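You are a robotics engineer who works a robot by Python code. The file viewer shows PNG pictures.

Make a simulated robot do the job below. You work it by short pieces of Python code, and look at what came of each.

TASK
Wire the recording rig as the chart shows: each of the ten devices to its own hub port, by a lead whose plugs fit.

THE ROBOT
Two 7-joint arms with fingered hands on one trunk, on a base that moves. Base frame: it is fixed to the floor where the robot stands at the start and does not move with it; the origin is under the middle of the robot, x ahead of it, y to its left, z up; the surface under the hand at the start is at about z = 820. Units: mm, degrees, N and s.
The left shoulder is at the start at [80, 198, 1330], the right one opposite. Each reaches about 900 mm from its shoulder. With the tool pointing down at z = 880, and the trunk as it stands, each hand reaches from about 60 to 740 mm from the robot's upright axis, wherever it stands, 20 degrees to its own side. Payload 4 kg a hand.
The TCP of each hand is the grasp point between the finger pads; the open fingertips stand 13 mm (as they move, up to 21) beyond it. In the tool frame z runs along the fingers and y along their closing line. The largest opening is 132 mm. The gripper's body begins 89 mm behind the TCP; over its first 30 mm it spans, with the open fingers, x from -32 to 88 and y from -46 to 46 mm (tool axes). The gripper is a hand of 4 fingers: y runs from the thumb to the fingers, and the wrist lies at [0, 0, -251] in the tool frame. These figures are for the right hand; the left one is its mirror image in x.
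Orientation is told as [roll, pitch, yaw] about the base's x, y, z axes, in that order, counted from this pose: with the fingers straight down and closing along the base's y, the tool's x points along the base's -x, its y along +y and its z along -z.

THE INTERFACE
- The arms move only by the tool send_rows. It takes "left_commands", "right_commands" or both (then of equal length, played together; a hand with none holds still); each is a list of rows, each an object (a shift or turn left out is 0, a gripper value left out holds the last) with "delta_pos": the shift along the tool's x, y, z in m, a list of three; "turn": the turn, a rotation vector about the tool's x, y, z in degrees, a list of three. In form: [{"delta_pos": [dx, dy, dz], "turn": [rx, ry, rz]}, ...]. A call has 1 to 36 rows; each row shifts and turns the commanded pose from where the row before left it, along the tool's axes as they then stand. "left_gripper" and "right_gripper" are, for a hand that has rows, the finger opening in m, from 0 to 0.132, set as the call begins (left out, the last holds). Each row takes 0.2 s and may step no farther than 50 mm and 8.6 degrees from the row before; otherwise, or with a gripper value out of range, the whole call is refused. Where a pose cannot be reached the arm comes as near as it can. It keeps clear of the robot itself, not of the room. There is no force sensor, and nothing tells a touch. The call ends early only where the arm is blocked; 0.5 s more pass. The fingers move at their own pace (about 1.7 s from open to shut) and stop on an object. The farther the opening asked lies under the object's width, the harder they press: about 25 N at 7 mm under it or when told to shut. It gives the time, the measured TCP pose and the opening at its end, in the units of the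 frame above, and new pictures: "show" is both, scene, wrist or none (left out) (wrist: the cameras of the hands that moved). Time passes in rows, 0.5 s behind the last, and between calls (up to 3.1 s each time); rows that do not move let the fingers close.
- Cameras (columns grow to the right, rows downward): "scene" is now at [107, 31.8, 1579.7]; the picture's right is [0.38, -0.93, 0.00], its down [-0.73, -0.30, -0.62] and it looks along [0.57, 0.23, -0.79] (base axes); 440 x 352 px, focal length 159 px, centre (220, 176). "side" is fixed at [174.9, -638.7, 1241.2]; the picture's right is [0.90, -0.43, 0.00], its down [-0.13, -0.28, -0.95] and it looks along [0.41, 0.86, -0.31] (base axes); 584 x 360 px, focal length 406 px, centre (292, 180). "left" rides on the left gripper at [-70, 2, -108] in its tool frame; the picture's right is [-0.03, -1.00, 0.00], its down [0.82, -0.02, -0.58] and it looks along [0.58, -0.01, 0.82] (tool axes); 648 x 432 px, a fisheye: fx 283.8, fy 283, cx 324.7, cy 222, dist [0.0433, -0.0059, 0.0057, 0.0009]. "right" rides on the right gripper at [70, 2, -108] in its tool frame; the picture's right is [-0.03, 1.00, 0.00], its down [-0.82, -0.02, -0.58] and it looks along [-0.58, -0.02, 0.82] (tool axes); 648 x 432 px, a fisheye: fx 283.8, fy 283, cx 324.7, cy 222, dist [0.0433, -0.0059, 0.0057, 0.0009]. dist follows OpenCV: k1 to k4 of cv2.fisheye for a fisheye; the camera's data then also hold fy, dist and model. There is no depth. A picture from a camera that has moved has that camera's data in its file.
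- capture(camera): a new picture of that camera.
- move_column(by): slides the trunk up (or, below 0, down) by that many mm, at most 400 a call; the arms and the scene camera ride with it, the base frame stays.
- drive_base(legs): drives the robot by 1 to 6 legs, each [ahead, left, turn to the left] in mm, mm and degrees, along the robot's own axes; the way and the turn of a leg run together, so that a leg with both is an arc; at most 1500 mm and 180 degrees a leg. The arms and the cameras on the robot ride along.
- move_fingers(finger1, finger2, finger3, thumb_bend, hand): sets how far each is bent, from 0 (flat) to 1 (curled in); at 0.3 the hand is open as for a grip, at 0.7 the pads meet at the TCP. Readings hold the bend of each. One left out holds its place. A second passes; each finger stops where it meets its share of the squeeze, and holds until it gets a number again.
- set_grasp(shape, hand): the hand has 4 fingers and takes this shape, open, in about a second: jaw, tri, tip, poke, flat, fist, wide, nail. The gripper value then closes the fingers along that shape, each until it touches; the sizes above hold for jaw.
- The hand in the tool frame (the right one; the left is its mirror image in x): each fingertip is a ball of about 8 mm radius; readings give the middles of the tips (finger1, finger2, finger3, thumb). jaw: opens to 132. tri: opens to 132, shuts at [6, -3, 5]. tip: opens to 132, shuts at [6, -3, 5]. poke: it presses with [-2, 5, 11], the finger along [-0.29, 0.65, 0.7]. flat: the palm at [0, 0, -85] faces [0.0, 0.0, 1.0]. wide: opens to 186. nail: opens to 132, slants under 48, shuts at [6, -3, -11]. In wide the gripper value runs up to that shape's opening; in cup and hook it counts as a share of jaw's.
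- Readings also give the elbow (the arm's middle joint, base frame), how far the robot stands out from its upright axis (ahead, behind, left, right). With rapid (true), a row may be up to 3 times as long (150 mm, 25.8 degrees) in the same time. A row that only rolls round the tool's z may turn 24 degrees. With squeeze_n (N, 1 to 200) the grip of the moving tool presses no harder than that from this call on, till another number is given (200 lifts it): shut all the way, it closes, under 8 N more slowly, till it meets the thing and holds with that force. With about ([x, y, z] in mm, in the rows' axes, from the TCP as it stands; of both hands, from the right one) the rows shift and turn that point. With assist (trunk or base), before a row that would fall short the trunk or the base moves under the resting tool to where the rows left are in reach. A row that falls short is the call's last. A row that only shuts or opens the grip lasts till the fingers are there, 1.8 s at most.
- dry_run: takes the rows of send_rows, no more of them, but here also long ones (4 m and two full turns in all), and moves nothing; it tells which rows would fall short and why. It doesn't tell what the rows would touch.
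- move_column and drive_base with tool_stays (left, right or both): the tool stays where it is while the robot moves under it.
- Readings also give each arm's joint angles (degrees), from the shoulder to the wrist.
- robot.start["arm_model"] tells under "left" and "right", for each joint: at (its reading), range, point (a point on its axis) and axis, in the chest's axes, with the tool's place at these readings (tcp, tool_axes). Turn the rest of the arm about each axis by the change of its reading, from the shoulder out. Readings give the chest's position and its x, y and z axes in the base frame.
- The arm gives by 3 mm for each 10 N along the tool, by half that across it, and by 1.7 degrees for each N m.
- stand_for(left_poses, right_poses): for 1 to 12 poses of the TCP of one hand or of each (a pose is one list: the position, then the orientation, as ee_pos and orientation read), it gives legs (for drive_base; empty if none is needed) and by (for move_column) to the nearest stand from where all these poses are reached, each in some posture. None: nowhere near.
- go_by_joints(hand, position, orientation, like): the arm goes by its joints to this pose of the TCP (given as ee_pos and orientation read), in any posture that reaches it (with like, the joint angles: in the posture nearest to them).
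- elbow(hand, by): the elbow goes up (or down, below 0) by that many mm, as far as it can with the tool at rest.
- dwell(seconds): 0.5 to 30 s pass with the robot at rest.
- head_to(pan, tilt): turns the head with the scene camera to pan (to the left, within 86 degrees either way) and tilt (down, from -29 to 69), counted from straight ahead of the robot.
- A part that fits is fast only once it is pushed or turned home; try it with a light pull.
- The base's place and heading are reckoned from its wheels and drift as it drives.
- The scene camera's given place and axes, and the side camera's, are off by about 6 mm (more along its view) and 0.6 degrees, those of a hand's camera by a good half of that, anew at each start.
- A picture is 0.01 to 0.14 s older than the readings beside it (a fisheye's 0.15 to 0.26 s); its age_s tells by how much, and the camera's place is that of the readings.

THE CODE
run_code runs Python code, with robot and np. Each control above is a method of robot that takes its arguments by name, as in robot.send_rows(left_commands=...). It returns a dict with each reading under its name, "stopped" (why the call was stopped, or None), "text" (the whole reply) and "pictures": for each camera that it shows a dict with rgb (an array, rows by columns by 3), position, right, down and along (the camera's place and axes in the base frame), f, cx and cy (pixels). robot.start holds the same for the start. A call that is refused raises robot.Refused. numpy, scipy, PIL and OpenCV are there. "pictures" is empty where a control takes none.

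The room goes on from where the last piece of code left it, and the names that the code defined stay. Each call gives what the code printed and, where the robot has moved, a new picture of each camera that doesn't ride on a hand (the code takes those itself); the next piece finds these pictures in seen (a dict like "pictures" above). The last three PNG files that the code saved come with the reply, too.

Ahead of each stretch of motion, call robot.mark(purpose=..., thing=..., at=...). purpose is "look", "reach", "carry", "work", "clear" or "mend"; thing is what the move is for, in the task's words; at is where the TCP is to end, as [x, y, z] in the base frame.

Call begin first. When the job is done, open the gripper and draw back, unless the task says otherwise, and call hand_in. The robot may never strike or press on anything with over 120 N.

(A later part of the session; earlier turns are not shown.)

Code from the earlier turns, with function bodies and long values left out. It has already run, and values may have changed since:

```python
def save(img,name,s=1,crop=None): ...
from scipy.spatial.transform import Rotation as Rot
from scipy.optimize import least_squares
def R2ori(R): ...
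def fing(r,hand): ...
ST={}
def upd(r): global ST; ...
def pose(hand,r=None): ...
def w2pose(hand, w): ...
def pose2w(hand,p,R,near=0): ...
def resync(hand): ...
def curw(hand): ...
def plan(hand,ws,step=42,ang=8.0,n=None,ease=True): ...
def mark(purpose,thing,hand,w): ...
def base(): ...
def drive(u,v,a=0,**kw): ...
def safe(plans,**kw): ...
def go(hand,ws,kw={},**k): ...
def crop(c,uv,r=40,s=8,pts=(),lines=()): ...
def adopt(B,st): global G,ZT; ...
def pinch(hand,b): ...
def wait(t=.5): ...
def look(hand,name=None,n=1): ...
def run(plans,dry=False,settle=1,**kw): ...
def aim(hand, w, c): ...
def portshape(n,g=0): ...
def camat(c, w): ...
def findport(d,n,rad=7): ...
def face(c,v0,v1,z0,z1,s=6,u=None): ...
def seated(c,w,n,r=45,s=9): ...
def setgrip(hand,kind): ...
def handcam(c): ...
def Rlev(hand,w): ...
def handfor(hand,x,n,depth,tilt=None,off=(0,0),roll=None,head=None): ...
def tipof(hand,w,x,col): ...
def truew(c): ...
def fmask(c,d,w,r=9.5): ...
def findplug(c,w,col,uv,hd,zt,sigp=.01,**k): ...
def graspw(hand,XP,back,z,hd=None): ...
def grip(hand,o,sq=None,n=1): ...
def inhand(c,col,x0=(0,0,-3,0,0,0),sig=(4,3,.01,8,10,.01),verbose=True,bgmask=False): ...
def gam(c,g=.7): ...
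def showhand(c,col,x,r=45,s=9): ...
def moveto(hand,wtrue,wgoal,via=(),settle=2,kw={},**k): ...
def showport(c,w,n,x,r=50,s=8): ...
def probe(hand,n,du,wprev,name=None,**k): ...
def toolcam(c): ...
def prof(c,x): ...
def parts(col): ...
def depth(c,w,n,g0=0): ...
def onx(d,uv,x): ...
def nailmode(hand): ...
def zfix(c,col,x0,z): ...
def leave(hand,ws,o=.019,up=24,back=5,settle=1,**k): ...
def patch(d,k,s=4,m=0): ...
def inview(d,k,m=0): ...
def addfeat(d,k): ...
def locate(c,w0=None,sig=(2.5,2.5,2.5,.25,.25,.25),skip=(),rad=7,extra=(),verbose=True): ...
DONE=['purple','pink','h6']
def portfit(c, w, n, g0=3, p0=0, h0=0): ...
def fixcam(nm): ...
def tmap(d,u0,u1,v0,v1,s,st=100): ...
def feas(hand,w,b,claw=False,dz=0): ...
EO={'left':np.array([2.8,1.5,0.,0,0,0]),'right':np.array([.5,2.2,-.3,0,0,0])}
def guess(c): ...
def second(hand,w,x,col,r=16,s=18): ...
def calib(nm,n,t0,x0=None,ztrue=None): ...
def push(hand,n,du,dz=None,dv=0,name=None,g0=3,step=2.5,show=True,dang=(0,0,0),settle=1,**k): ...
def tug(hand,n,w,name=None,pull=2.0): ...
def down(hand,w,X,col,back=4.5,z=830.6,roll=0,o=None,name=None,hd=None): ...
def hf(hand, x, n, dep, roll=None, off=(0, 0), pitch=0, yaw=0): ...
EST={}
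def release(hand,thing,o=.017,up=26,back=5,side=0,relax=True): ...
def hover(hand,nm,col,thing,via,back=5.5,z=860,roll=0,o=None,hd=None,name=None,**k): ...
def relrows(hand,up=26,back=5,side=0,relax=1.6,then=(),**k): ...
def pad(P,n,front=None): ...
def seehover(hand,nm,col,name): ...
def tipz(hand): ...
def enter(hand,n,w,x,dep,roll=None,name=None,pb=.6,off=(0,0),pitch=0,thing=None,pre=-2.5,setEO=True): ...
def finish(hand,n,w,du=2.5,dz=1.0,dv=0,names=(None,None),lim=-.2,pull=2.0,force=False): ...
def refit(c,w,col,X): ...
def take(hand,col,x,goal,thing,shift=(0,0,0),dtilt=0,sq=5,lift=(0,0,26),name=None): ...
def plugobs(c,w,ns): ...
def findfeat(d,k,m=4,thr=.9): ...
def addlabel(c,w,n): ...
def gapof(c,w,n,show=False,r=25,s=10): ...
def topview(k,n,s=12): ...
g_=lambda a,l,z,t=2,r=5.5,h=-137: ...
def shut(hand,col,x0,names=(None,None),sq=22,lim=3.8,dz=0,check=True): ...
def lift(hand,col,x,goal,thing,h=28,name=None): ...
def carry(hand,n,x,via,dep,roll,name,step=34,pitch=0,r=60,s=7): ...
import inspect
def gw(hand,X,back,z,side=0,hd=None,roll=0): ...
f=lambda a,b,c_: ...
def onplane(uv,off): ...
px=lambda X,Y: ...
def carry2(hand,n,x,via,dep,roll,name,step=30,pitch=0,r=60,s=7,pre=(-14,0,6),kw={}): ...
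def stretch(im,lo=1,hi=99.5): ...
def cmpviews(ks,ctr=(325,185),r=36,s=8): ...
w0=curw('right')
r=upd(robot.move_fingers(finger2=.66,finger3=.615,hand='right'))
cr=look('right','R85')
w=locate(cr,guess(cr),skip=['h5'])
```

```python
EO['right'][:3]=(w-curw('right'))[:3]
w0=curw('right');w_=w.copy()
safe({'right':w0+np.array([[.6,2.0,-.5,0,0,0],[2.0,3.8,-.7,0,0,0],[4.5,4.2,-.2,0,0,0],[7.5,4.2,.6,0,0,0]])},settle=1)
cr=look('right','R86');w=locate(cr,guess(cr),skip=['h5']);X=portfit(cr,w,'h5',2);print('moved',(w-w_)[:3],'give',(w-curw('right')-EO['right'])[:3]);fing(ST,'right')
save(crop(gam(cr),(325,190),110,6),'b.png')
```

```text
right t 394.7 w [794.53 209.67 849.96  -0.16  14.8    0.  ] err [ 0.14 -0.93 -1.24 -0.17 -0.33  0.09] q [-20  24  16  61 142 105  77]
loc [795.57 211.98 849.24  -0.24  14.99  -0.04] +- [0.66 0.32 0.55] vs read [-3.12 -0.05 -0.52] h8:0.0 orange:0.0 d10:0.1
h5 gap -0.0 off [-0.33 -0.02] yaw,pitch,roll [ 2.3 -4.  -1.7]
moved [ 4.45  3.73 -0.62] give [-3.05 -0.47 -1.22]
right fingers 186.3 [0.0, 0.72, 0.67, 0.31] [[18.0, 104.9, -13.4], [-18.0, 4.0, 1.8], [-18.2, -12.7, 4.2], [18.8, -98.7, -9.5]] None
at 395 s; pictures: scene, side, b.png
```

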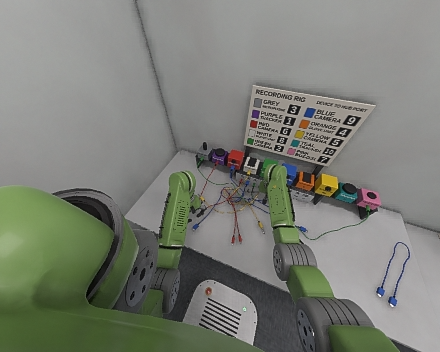

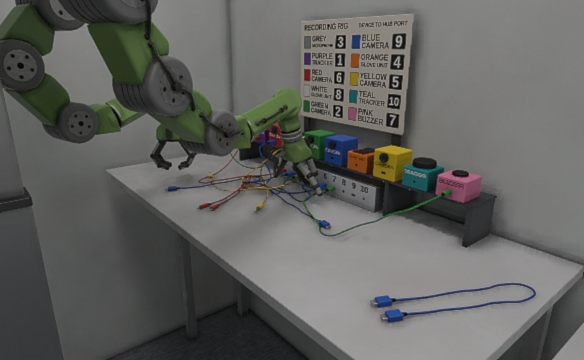

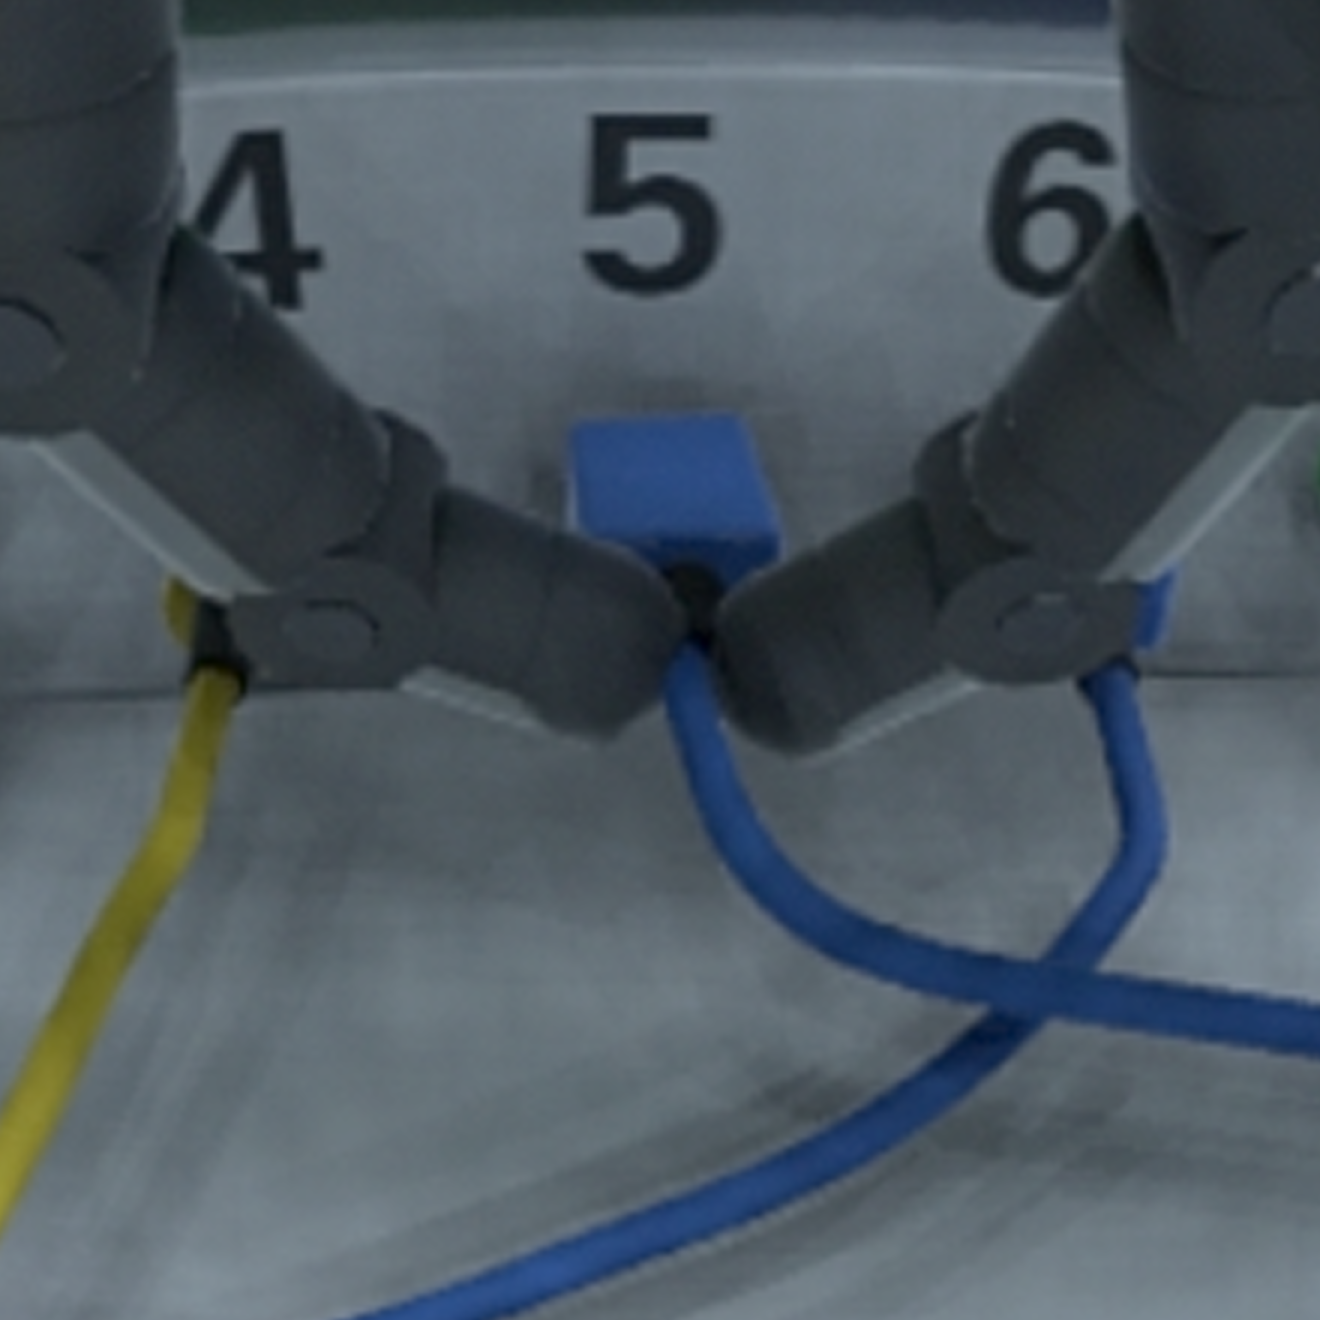

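```python
w_=w.copy()
cr,w,X=push('right','h5',4.2,dz=1.2,dv=.3,name='R87',g0=0,step=2.2,show=False);print('moved',(w-w_)[:3])
save(crop(gam(cr),(325,190),110,6),'b.png');save(np.hstack([topview(k,'h5') for k in ['R84','R85','R86','R87']]),'a.png')
```

```text
right t 395.6 w [793.55 211.55 849.43  -0.16  14.7    0.  ] err [-5.04  0.65 -2.97 -0.17 -0.43  0.09] q [-20  25  16  60 142 105  77]
h5 gap -1.2 off [ 0.11 -0.01] yaw,pitch,roll [-0.2 -4.5  0.3]
w [797.39 213.13 849.6   -0.23  14.91  -0.1 ] give [-5.4  0.4 -2. ] ['h8', 'orange', 'd10'] [  3.4 -12.7]
moved [1.82 1.15 0.37]
at 396 s; pictures: scene, side, b.png, a.png
```

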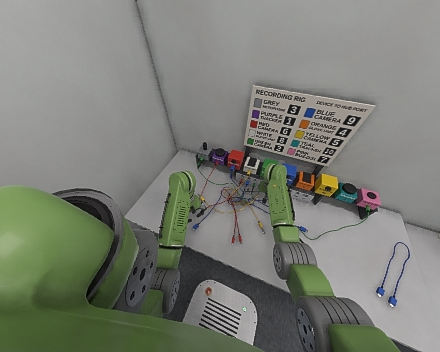

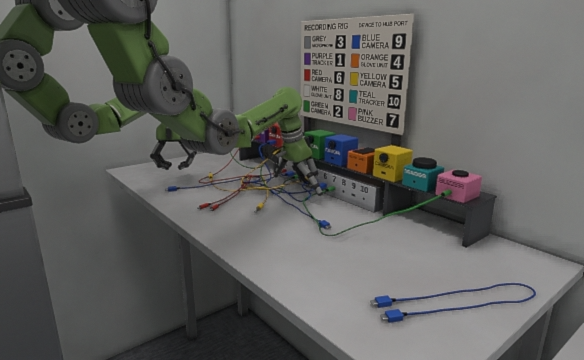

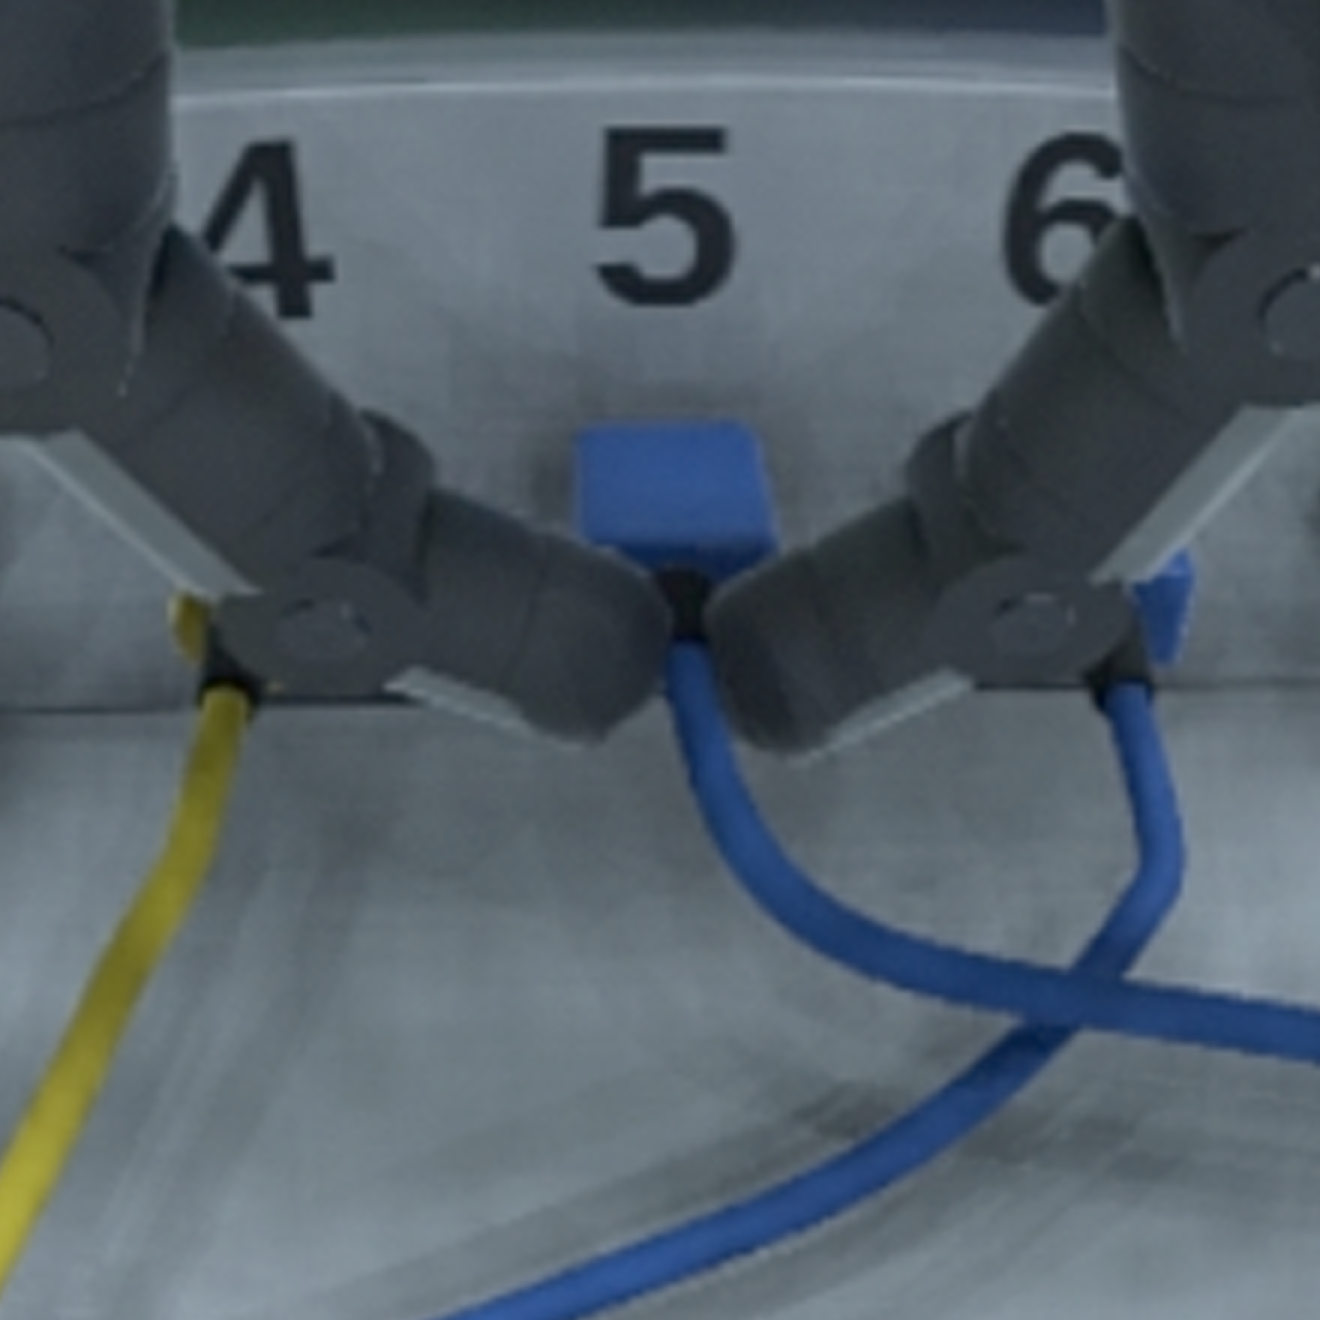

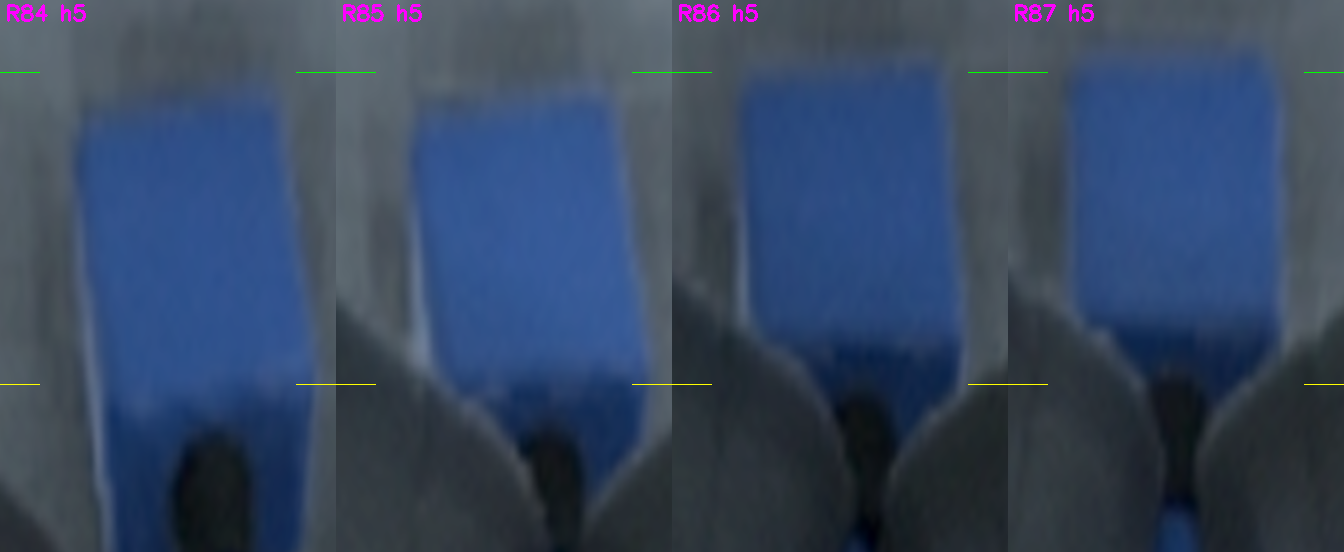

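```python
w_=w.copy()
cr,w,X=push('right','h5',1.5,dz=-1.6,dv=-.2,name='R88',g0=-.5,step=1.5,show=False,settle=1);print('moved',(w-w_)[:3])
gap=G[1]-X[0]-13
if gap<-.2 and w[0]-w_[0]<.9:
    cr,w,X=tug('right','h5',w,'R89',pull=2.0)
    save(np.hstack([topview(k,'h5') for k in ['R86','R87','R88']]),'a.png')
save(crop(gam(cr),(325,190),110,6),'b.png')
```

```text
right t 396.5 w [795.92 209.84 847.23  -0.19  14.7   -0.1 ] err [-4.18 -0.86 -3.57 -0.2  -0.43 -0.01] q [-20  25  15  60 142 104  78]
h5 gap -0.9 off [ 0.06 -0.01] yaw,pitch,roll [-0.1 -1.9 -1.2]
w [797.96 213.06 847.64  -0.25  14.81  -0.09] give [-6.4  0.5 -2.4] ['h8', 'orange', 'd10'] [  3.4 -12.7]
moved [ 0.58 -0.07 -1.97]
right t 397.7 w [792.64 209.97 847.43  -0.02  15.3   -0.19] err [ 0.91 -0.73 -0.16 -0.03  0.17 -0.11] q [-20  24  16  61 142 105  77]
h5 gap -0.7 off [ 0.26 -0.  ] yaw,pitch,roll [ 0.1 -1.2  0.3]
tug: hand moved [-1.84  0.07 -0.62] give [0.2 0.6 0.2]
at 398 s; pictures: scene, side, a.png, b.png
```

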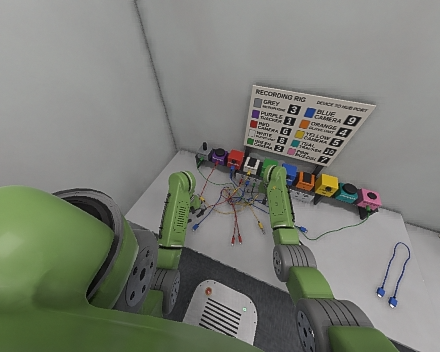

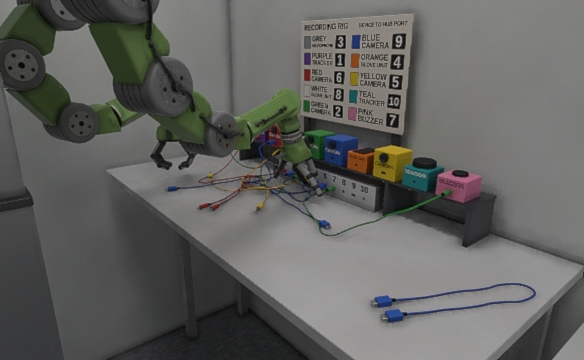

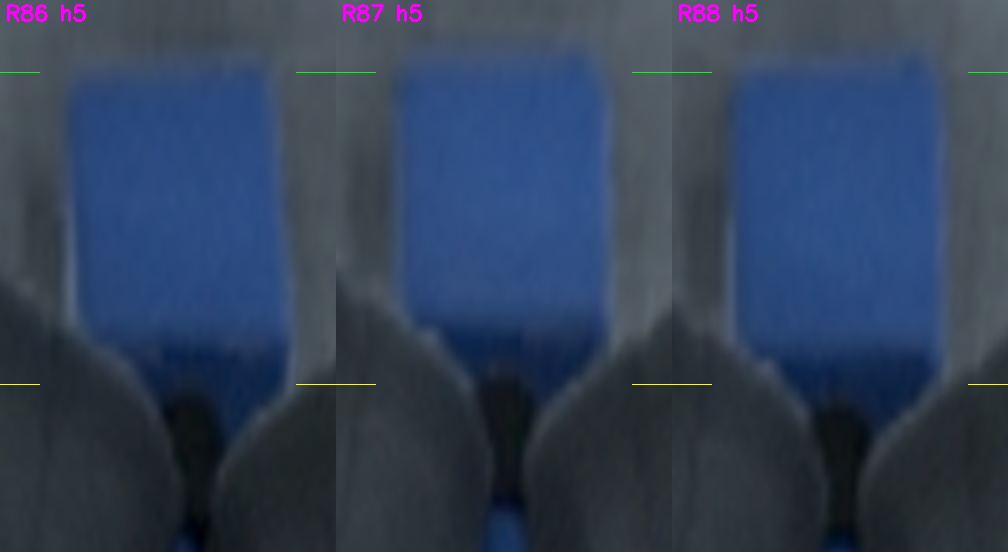

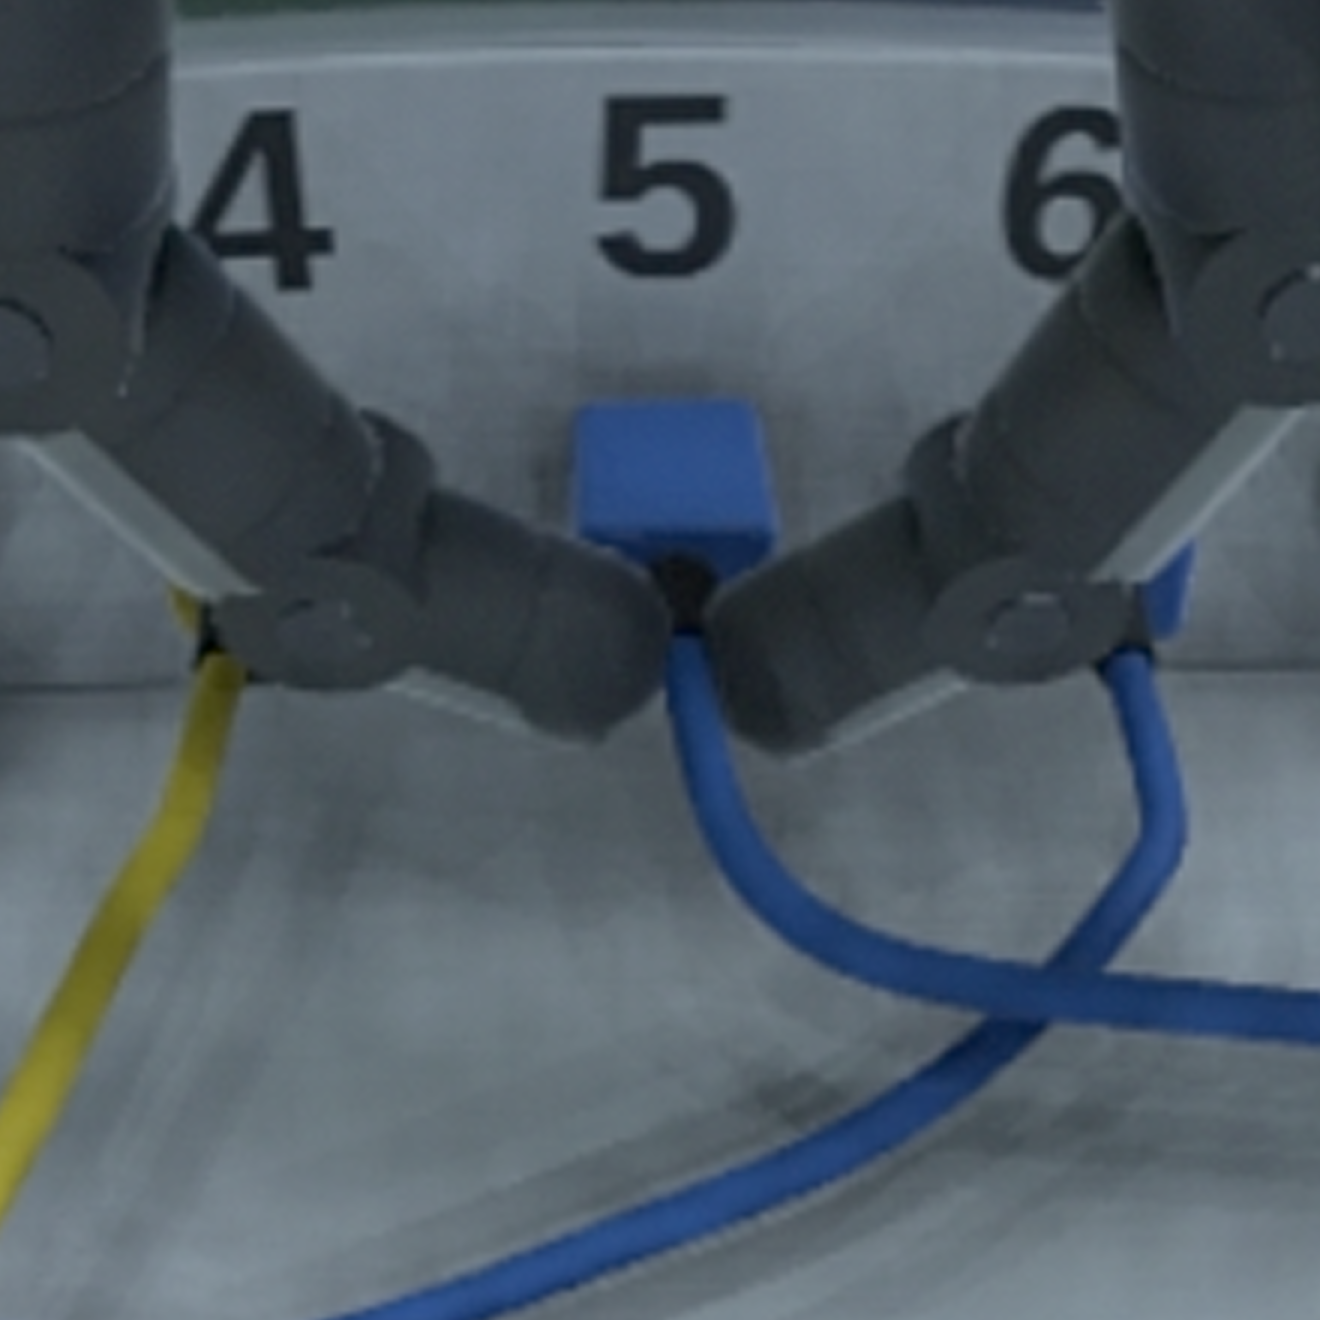

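```python
cr,w,X=tug('right','h5',w,'R90',pull=2.4)
save(crop(gam(cr),(325,190),110,6),'b.png')
```

```text
right t 398.1 w [792.28 209.75 847.36  -0.02  15.4   -0.19] err [ 2.79 -0.95  0.56 -0.03  0.27 -0.11] q [-20  24  16  62 142 105  77]
h5 gap -0.5 off [ 0.17 -0.  ] yaw,pitch,roll [ 0.1 -0.8 -0.9]
tug: hand moved [-0.25 -0.07 -0.26] give [2.2 0.5 0.7]
at 398 s; pictures: scene, side, b.png
```

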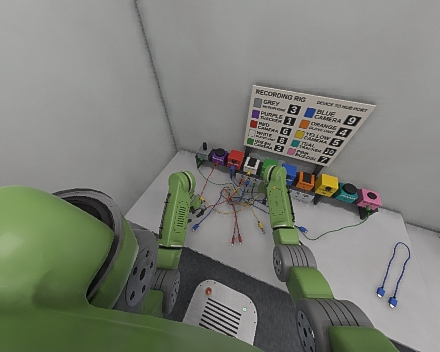

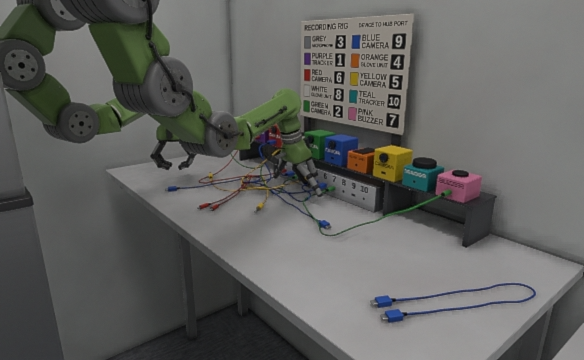

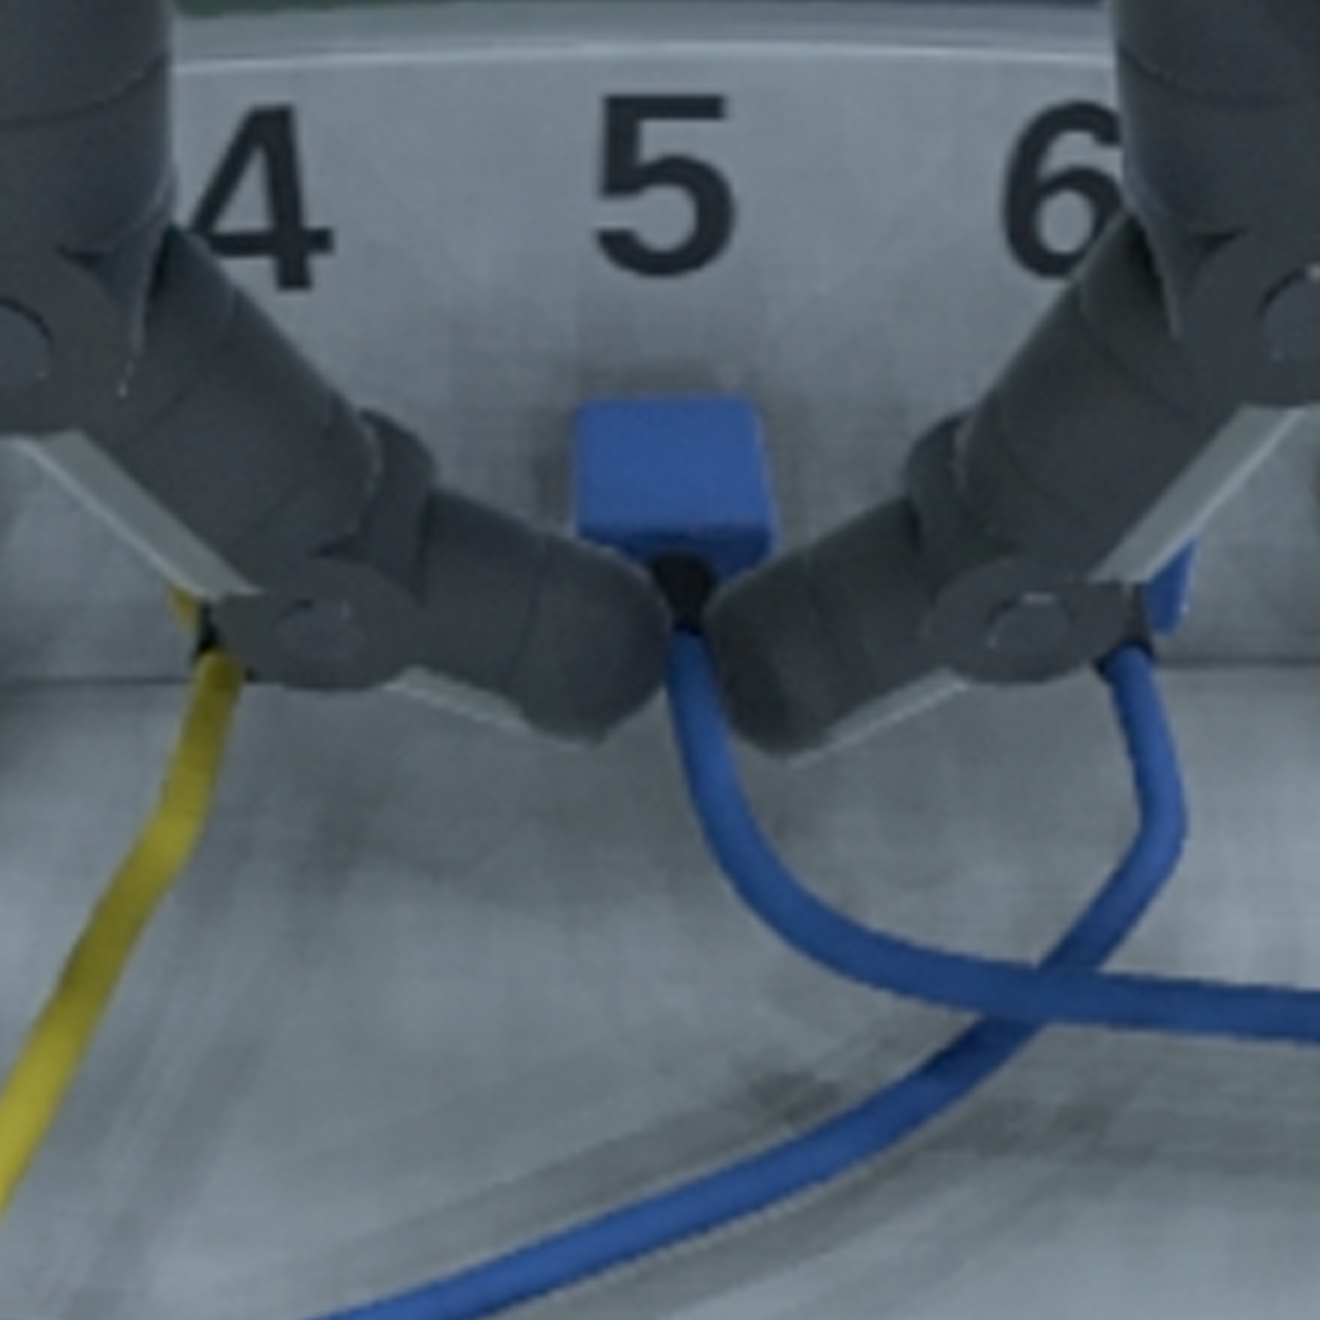

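```python
DONE.append('h5')
wp=np.array([565,-150,950,120,12,0.])
mark('clear','hub port 5 plug','right',wp)
r=upd(robot.move_fingers(finger2=.695,finger3=.635,hand='right'));fing(r,'right')
w0=curw('right')
go('right',[w0+[-2,0,12,0,0,0],w0+[-12,-2,45,0,0,0]],step=16,kw=dict(settle=0))
cr=look('right','R91');w=locate(cr,guess(cr));ims=[gapof(cr,w,n) for n in ['h4','h5','h6']];save(np.vstack(ims),'a.png');save(gam(cr)['rgb'],'b.png',2)
go('right',[[730,150,935,10,14,0],[630,-30,955,65,12,0],wp],step=40,kw=dict(settle=0))
mark('reach','blue lead plug for the green camera','left',graspw('left',EST['BD1'],5.5,830,hd=160-360))
r=upd(robot.elbow(hand='left',by=-30));resync('left');print(r['left_joint angles'],r['left_elbow'],r['stopped'],[l for l in r['text'].split('\n') if 'allow' in l or l.split(':')[0] not in robot.start]);print(curw('left'))
```

```text
right fingers 186.3 [0.0, 0.71, 0.63, 0.31] [[18.0, 104.9, -13.4], [-17.7, 6.7, 3.5], [-18.6, -20.0, 4.9], [18.8, -98.7, -9.5]] None
right t 400.3 w [777.88 208.08 890.83  -0.09  15.3   -0.1 ] err [ 0.39 -0.62 -0.98 -0.1   0.17 -0.01] q [-20  19  22  67 136 116  71]
loc [782.17 211.16 889.35  -0.01  15.28  -0.01] +- [0.13 0.11 0.13] vs read [-0.44  0.51 -1.15] h8:0.1 h9:0.1 yellow:0.1 green:0.1 d2:0.1 d3:0.0 d8:0.2 tredR:0.1
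h4 gap -3.0 [ 0.1 -0.4] [-2.6  6.8]
h5 gap -0.6 [ 0.1 -0.1] [1.1 0.2]
h6 gap -0.7 [ 0.1 -0.4] [0.4 4.8]
right t 404.7 w [ 565.5  -150.19  948.58  120.04   12.4     0.  ] err [ 0.5  -0.19 -1.42  0.04  0.4   0.  ] q [  34  -12   89   25  124  150 -123]
[16.1, -41.4, 67.8, 82.3, 125.3, 143.0, -107.7] [116.4, 466.2, 1066.5] None []
[ 495.15  487.21  891.54 -125.46    2.4     0.  ]
at 405 s; pictures: scene, side, a.png, b.png
```

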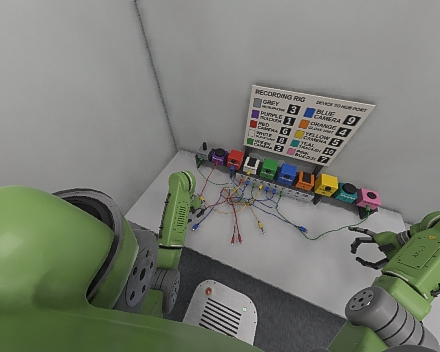

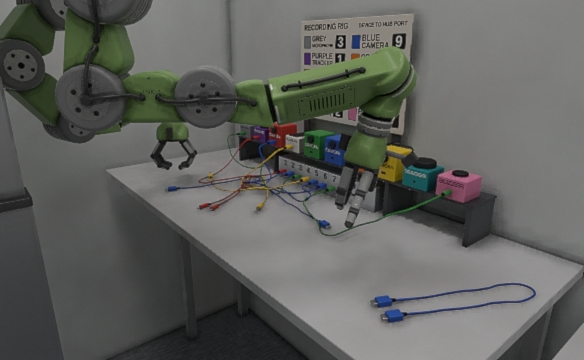

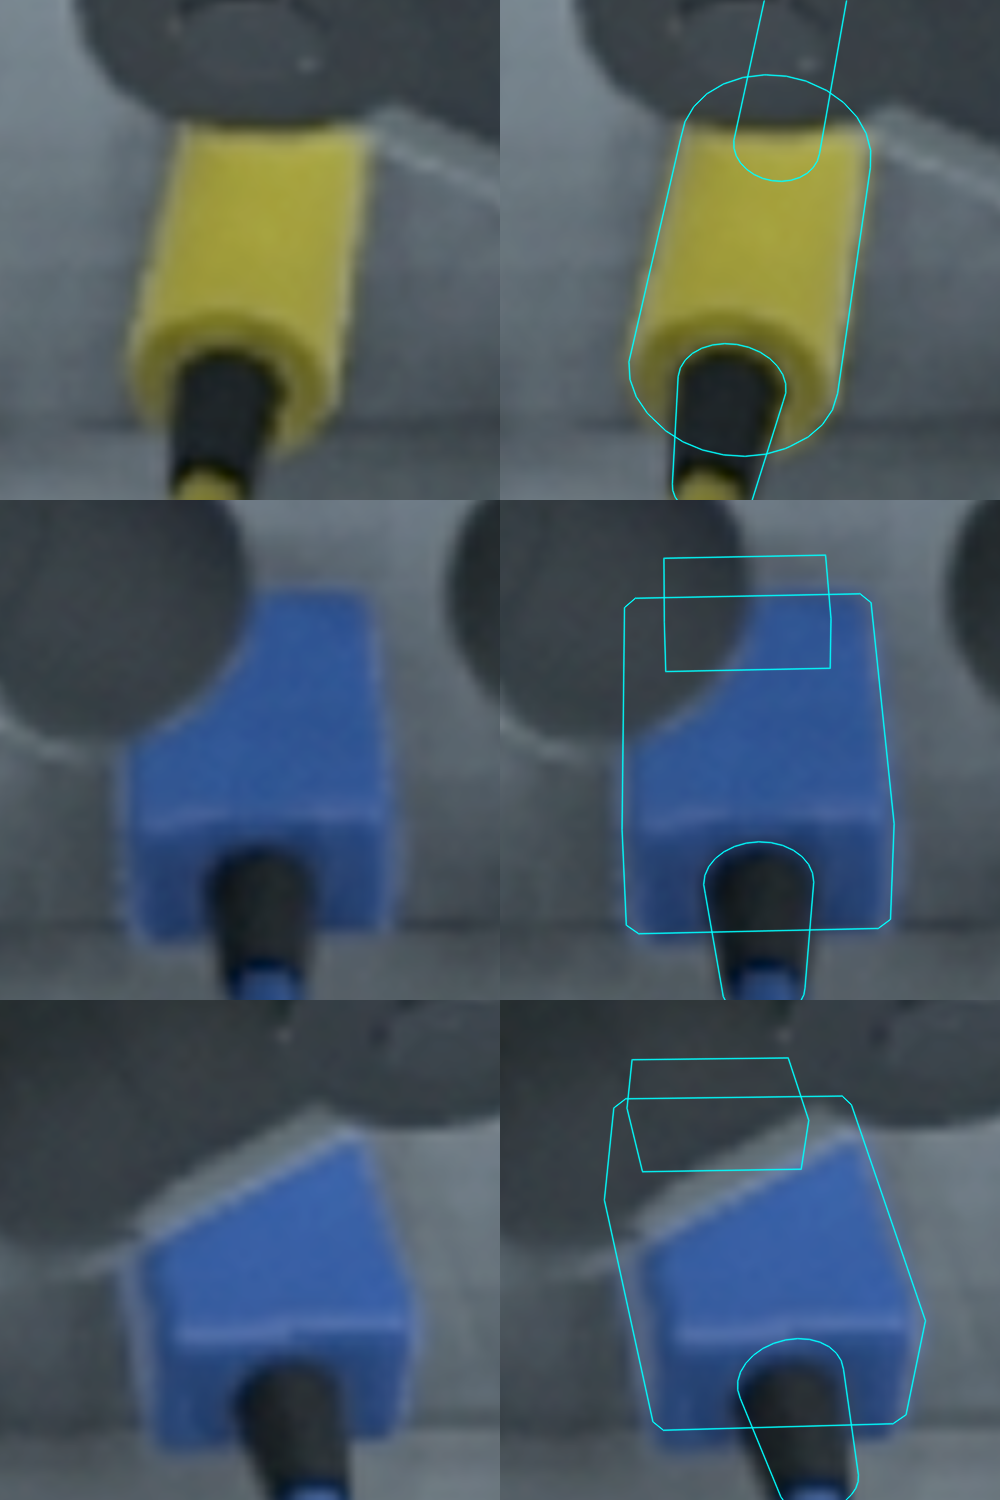

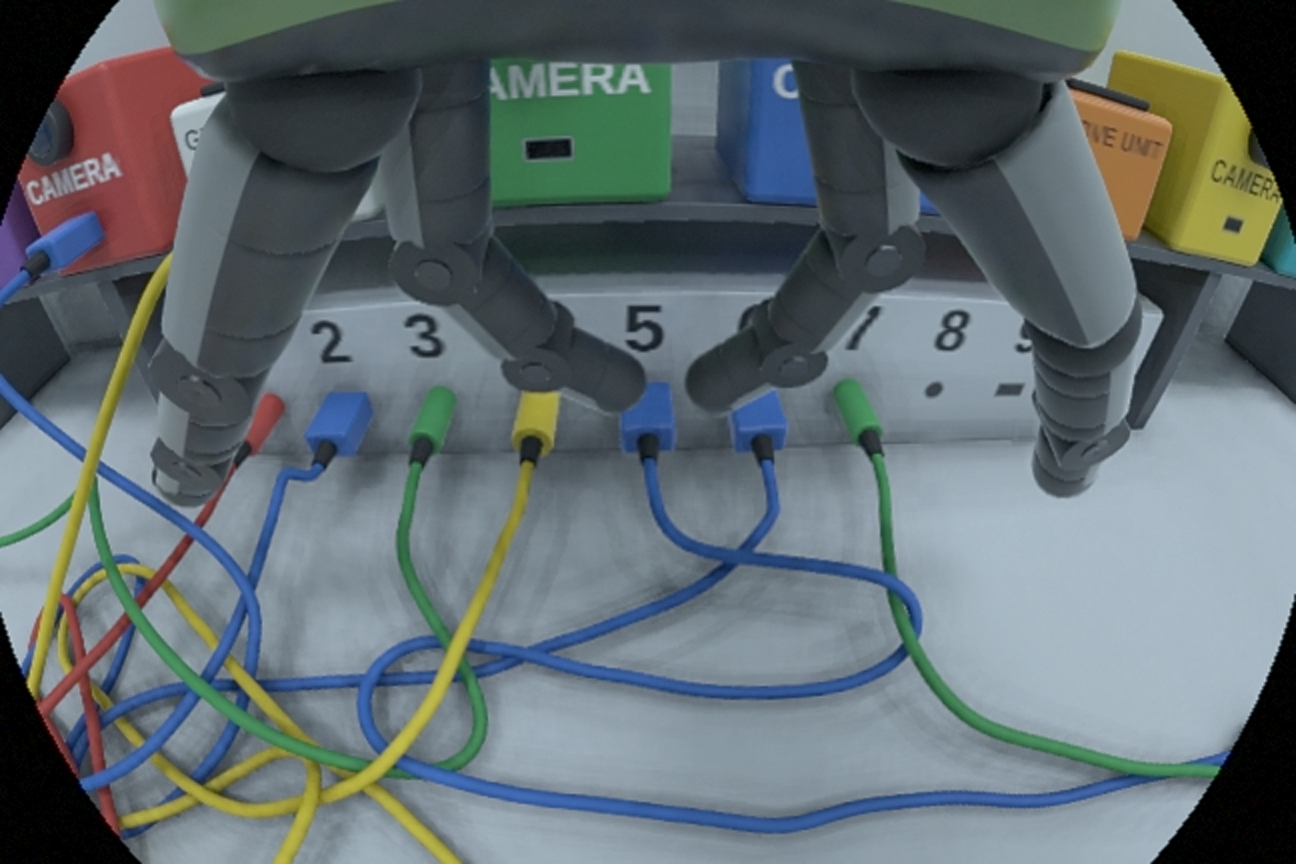

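```python
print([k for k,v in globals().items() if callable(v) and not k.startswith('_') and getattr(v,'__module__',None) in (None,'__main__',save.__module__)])
def fkq(hand,q):
    m=robot.start['arm_model'][hand];T=np.eye(4);pts=[]
    for i in range(7):
        p=np.array(m['point'][i]);a=np.array(m['axis'][i]);a/=np.linalg.norm(a)
        pts.append((T@np.r_[p,1])[:3])
        R=Rot.from_rotvec(a*np.radians(q[i]-m['at'][i])).as_matrix();M=np.eye(4);M[:3,:3]=R;M[:3,3]=p-R@p;T=T@M
    C=np.array(ST['chest axes']).T;o=np.array(ST['chest position'])
    return o+C@(T@np.r_[m['tcp'],1])[:3],C@T[:3,:3]@np.array(m['tool_axes']).T,np.array(pts)
def ikq(hand,w,q0,fix=None):
    p,R=w2pose(hand,w)
    def res(q):
        p1,R1,_=fkq(hand,q);r_=np.r_[p1-p,Rot.from_matrix(R1@R.T).as_rotvec()*300,(q-q0)*1e-3]
        return r_ if fix is None else np.r_[r_,(q[fix[0]]-fix[1])*5]
    s=least_squares(res,np.array(q0,float));return s.x,np.abs(s.fun[:6]).max()
q0=np.array(ST['left_joint angles']);print(fkq('left',q0)[0],pose('left')[0])
wl=graspw('left',EST['BD1'],5.5,830,hd=160.25-360)
for w_ in (curw('left'),wl):
    q=q0.copy()
    for j2 in (-55,-45,-35,-25,-15):
        q,e=ikq('left',w_,q,(1,j2));print(j2,q.round(0),round(e,2),fkq('left',q)[2][2:4].round(0).tolist())
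```

```text
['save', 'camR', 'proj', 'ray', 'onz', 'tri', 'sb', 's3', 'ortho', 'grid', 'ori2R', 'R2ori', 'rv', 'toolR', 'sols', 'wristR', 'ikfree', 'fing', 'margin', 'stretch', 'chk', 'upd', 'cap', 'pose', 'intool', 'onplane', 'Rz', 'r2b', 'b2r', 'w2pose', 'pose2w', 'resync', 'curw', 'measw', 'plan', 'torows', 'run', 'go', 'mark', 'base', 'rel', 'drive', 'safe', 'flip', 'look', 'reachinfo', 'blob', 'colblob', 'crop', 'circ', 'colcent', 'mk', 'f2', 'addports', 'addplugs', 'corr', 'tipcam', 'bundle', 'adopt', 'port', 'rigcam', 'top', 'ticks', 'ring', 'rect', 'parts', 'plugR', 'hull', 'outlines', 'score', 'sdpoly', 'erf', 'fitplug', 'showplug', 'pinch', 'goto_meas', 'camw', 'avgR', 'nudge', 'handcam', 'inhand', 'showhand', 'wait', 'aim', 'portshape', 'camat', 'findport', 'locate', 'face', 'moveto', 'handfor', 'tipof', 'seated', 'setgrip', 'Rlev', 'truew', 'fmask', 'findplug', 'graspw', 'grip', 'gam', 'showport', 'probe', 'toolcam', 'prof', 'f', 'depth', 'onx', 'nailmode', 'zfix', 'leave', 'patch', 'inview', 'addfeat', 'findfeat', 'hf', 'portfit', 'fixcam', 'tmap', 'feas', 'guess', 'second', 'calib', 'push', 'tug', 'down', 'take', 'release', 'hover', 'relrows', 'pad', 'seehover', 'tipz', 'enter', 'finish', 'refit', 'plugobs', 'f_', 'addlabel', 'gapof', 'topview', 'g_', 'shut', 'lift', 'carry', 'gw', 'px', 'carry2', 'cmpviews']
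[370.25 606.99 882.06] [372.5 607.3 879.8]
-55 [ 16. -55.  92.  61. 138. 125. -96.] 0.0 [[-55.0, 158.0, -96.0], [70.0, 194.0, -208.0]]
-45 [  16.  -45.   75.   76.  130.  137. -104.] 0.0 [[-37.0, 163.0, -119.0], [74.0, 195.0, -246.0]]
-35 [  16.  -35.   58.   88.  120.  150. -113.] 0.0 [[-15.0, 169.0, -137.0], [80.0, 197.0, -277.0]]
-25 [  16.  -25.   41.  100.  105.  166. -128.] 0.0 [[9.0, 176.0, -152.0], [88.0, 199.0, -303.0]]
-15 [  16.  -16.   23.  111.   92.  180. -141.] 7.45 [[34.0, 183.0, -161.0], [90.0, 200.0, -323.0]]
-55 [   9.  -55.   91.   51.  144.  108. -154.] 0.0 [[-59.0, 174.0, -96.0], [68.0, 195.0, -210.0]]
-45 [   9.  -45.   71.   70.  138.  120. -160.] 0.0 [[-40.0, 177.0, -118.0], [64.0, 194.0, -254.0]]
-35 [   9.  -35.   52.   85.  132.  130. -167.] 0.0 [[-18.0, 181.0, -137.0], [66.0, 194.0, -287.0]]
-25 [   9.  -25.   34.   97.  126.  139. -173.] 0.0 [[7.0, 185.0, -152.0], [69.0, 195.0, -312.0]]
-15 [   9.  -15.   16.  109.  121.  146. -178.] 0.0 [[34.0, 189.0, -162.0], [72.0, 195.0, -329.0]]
at 405 s; pictures: none, as the robot has not moved
```

```python
wh=graspw('left',EST['BD1'],5.5,864,hd=160.25-360)-EO['left']
q1,e=ikq('left',wh,np.array([9,-35,52,85,132,130,-167.]),(1,-35));print(q1.round(1),e)
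for t in np.linspace(0,1,6):
    p,R,pts=fkq('left',q0+(q1-q0)*t);print(pose2w('left',p,R,-160).round(1),pts[2].round(0))
print(run({'left':plan('left',[wh])},dry=True))
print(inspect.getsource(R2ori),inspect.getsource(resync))
```

```text
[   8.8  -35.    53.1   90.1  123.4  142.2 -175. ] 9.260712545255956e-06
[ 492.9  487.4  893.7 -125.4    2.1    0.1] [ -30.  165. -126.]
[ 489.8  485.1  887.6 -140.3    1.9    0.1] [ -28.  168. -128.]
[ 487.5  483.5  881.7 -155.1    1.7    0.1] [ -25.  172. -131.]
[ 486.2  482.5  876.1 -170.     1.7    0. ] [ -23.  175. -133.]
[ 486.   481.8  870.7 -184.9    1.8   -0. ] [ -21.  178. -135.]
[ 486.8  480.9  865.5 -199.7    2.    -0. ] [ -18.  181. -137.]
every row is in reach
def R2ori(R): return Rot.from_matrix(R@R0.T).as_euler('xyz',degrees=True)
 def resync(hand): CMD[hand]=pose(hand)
at 405 s; pictures: scene, side
```

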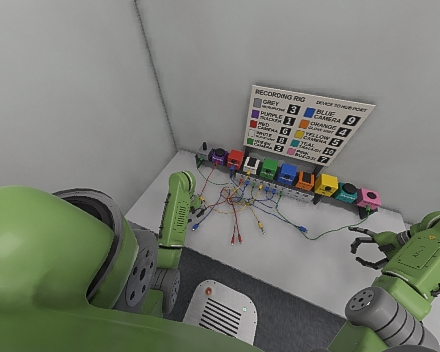

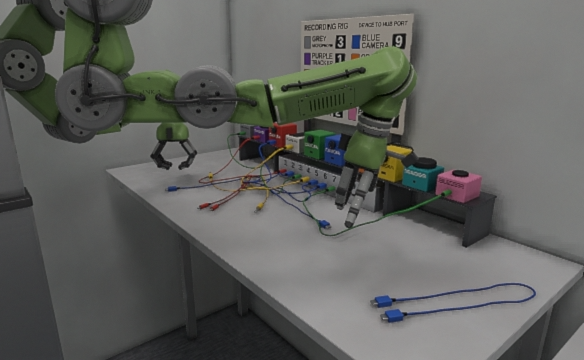

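```python
def track(hand,q,ws,shift=np.zeros(3),n=12):
    q=np.array(q,float);p,R,_=fkq(hand,q);w0=pose2w(hand,p,R,ws[0][3])
    for w1 in ws:
        for t in np.linspace(0,1,n+1)[1:]: q,e=ikq(hand,w0+(np.array(w1)-w0)*t,q)
        w0=np.array(w1);print('   ',np.round(w1),q.round(0),fkq(hand,q)[2][2].round(0))
    return q
for bk in (45,60,80):
    s=np.array([bk,0,0,0,0,0.]);print(bk)
    track('left',q0,[curw('left')+s,wh+s,wl+s,wl+s+[0,0,45,0,0,0]])
```

```text
45
    [ 540.  487.  892. -125.    2.    0.] [  14.  -30.   65.   73.  126.  143. -105.] [  -5.  176. -145.]
    [ 532.  481.  866. -200.    2.    0.] [   8.  -36.   72.   65.  132.  130. -165.] [ -20.  183. -136.]
    [ 534.  482.  830. -200.    2.    0.] [   8.  -33.   65.   64.  137.  123. -161.] [ -12.  184. -141.]
    [ 534.  482.  875. -200.    2.    0.] [   8.  -36.   74.   65.  131.  132. -166.] [ -21.  182. -136.]
60
    [ 555.  487.  892. -125.    2.    0.] [  13.  -26.   64.   70.  126.  143. -105.] [   4.  179. -150.]
    [ 547.  481.  866. -200.    2.    0.] [   7.  -32.   71.   63.  132.  130. -165.] [ -11.  185. -142.]
    [ 549.  482.  830. -200.    2.    0.] [   7.  -29.   64.   62.  137.  123. -160.] [  -3.  185. -147.]
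    [ 549.  482.  875. -200.    2.    0.] [   7.  -32.   73.   62.  131.  132. -166.] [ -11.  184. -142.]
80
    [ 575.  487.  892. -125.    2.    0.] [  13.  -21.   62.   67.  126.  142. -103.] [  17.  182. -156.]
    [ 567.  481.  866. -200.    2.    0.] [   7.  -27.   69.   59.  132.  130. -164.] [   2.  187. -150.]
    [ 569.  482.  830. -200.    2.    0.] [   7.  -24.   63.   58.  137.  123. -160.] [  10.  188. -153.]
    [ 569.  482.  875. -200.    2.    0.] [   7.  -27.   71.   58.  131.  131. -165.] [   2.  187. -150.]
at 405 s; pictures: none, as the robot has not moved
```

```python
mark('reach','blue lead plug for the green camera','left',graspw('left',EST['BD1'],5.5,830,hd=160-360))
b,a=base();drive(b[0]-70,b[1],a,tool_stays='left');print(curw('left'),curw('right'),ST['left_joint angles'])
wh=graspw('left',EST['BD1'],5.5,856,hd=161.5-360)-EO['left']
go('left',[wh+[2,1,12,20,0,0],wh],ang=8.3,kw=dict(settle=2,left_gripper=.025))
cl,wl_,XD=seehover('left','BD1','blue','L142')
```

```text
base (array([ 74.27, 229.5 ]), np.float64(0.2367899792326149)) []
[ 498.25  486.76  891.04 -125.47    2.4    -0.1 ] [ 496.8  -152.2   947.38  119.94   12.4     0.  ] [13.0, -24.8, 64.1, 69.2, 125.7, 142.6, -104.2]
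left t 410.0 w [ 485.52  482.47  859.02 -198.47    2.     -0.1 ] err [-1.29  1.53  1.52  0.03  0.   -0.1 ] q [   7  -30   70   62  133  129 -163]
no landmarks
plug [487.65 480.69 827.8  159.57  -0.    -0.  ] +- [0.04 0.03 0.01 0.13 0.01 0.01] rms 0.067
BD1 [487.65 480.69 827.8  159.57  -0.    -0.  ] moved [ 3.51 -3.62]
at 410 s; pictures: scene, side, a.png, b.png
```

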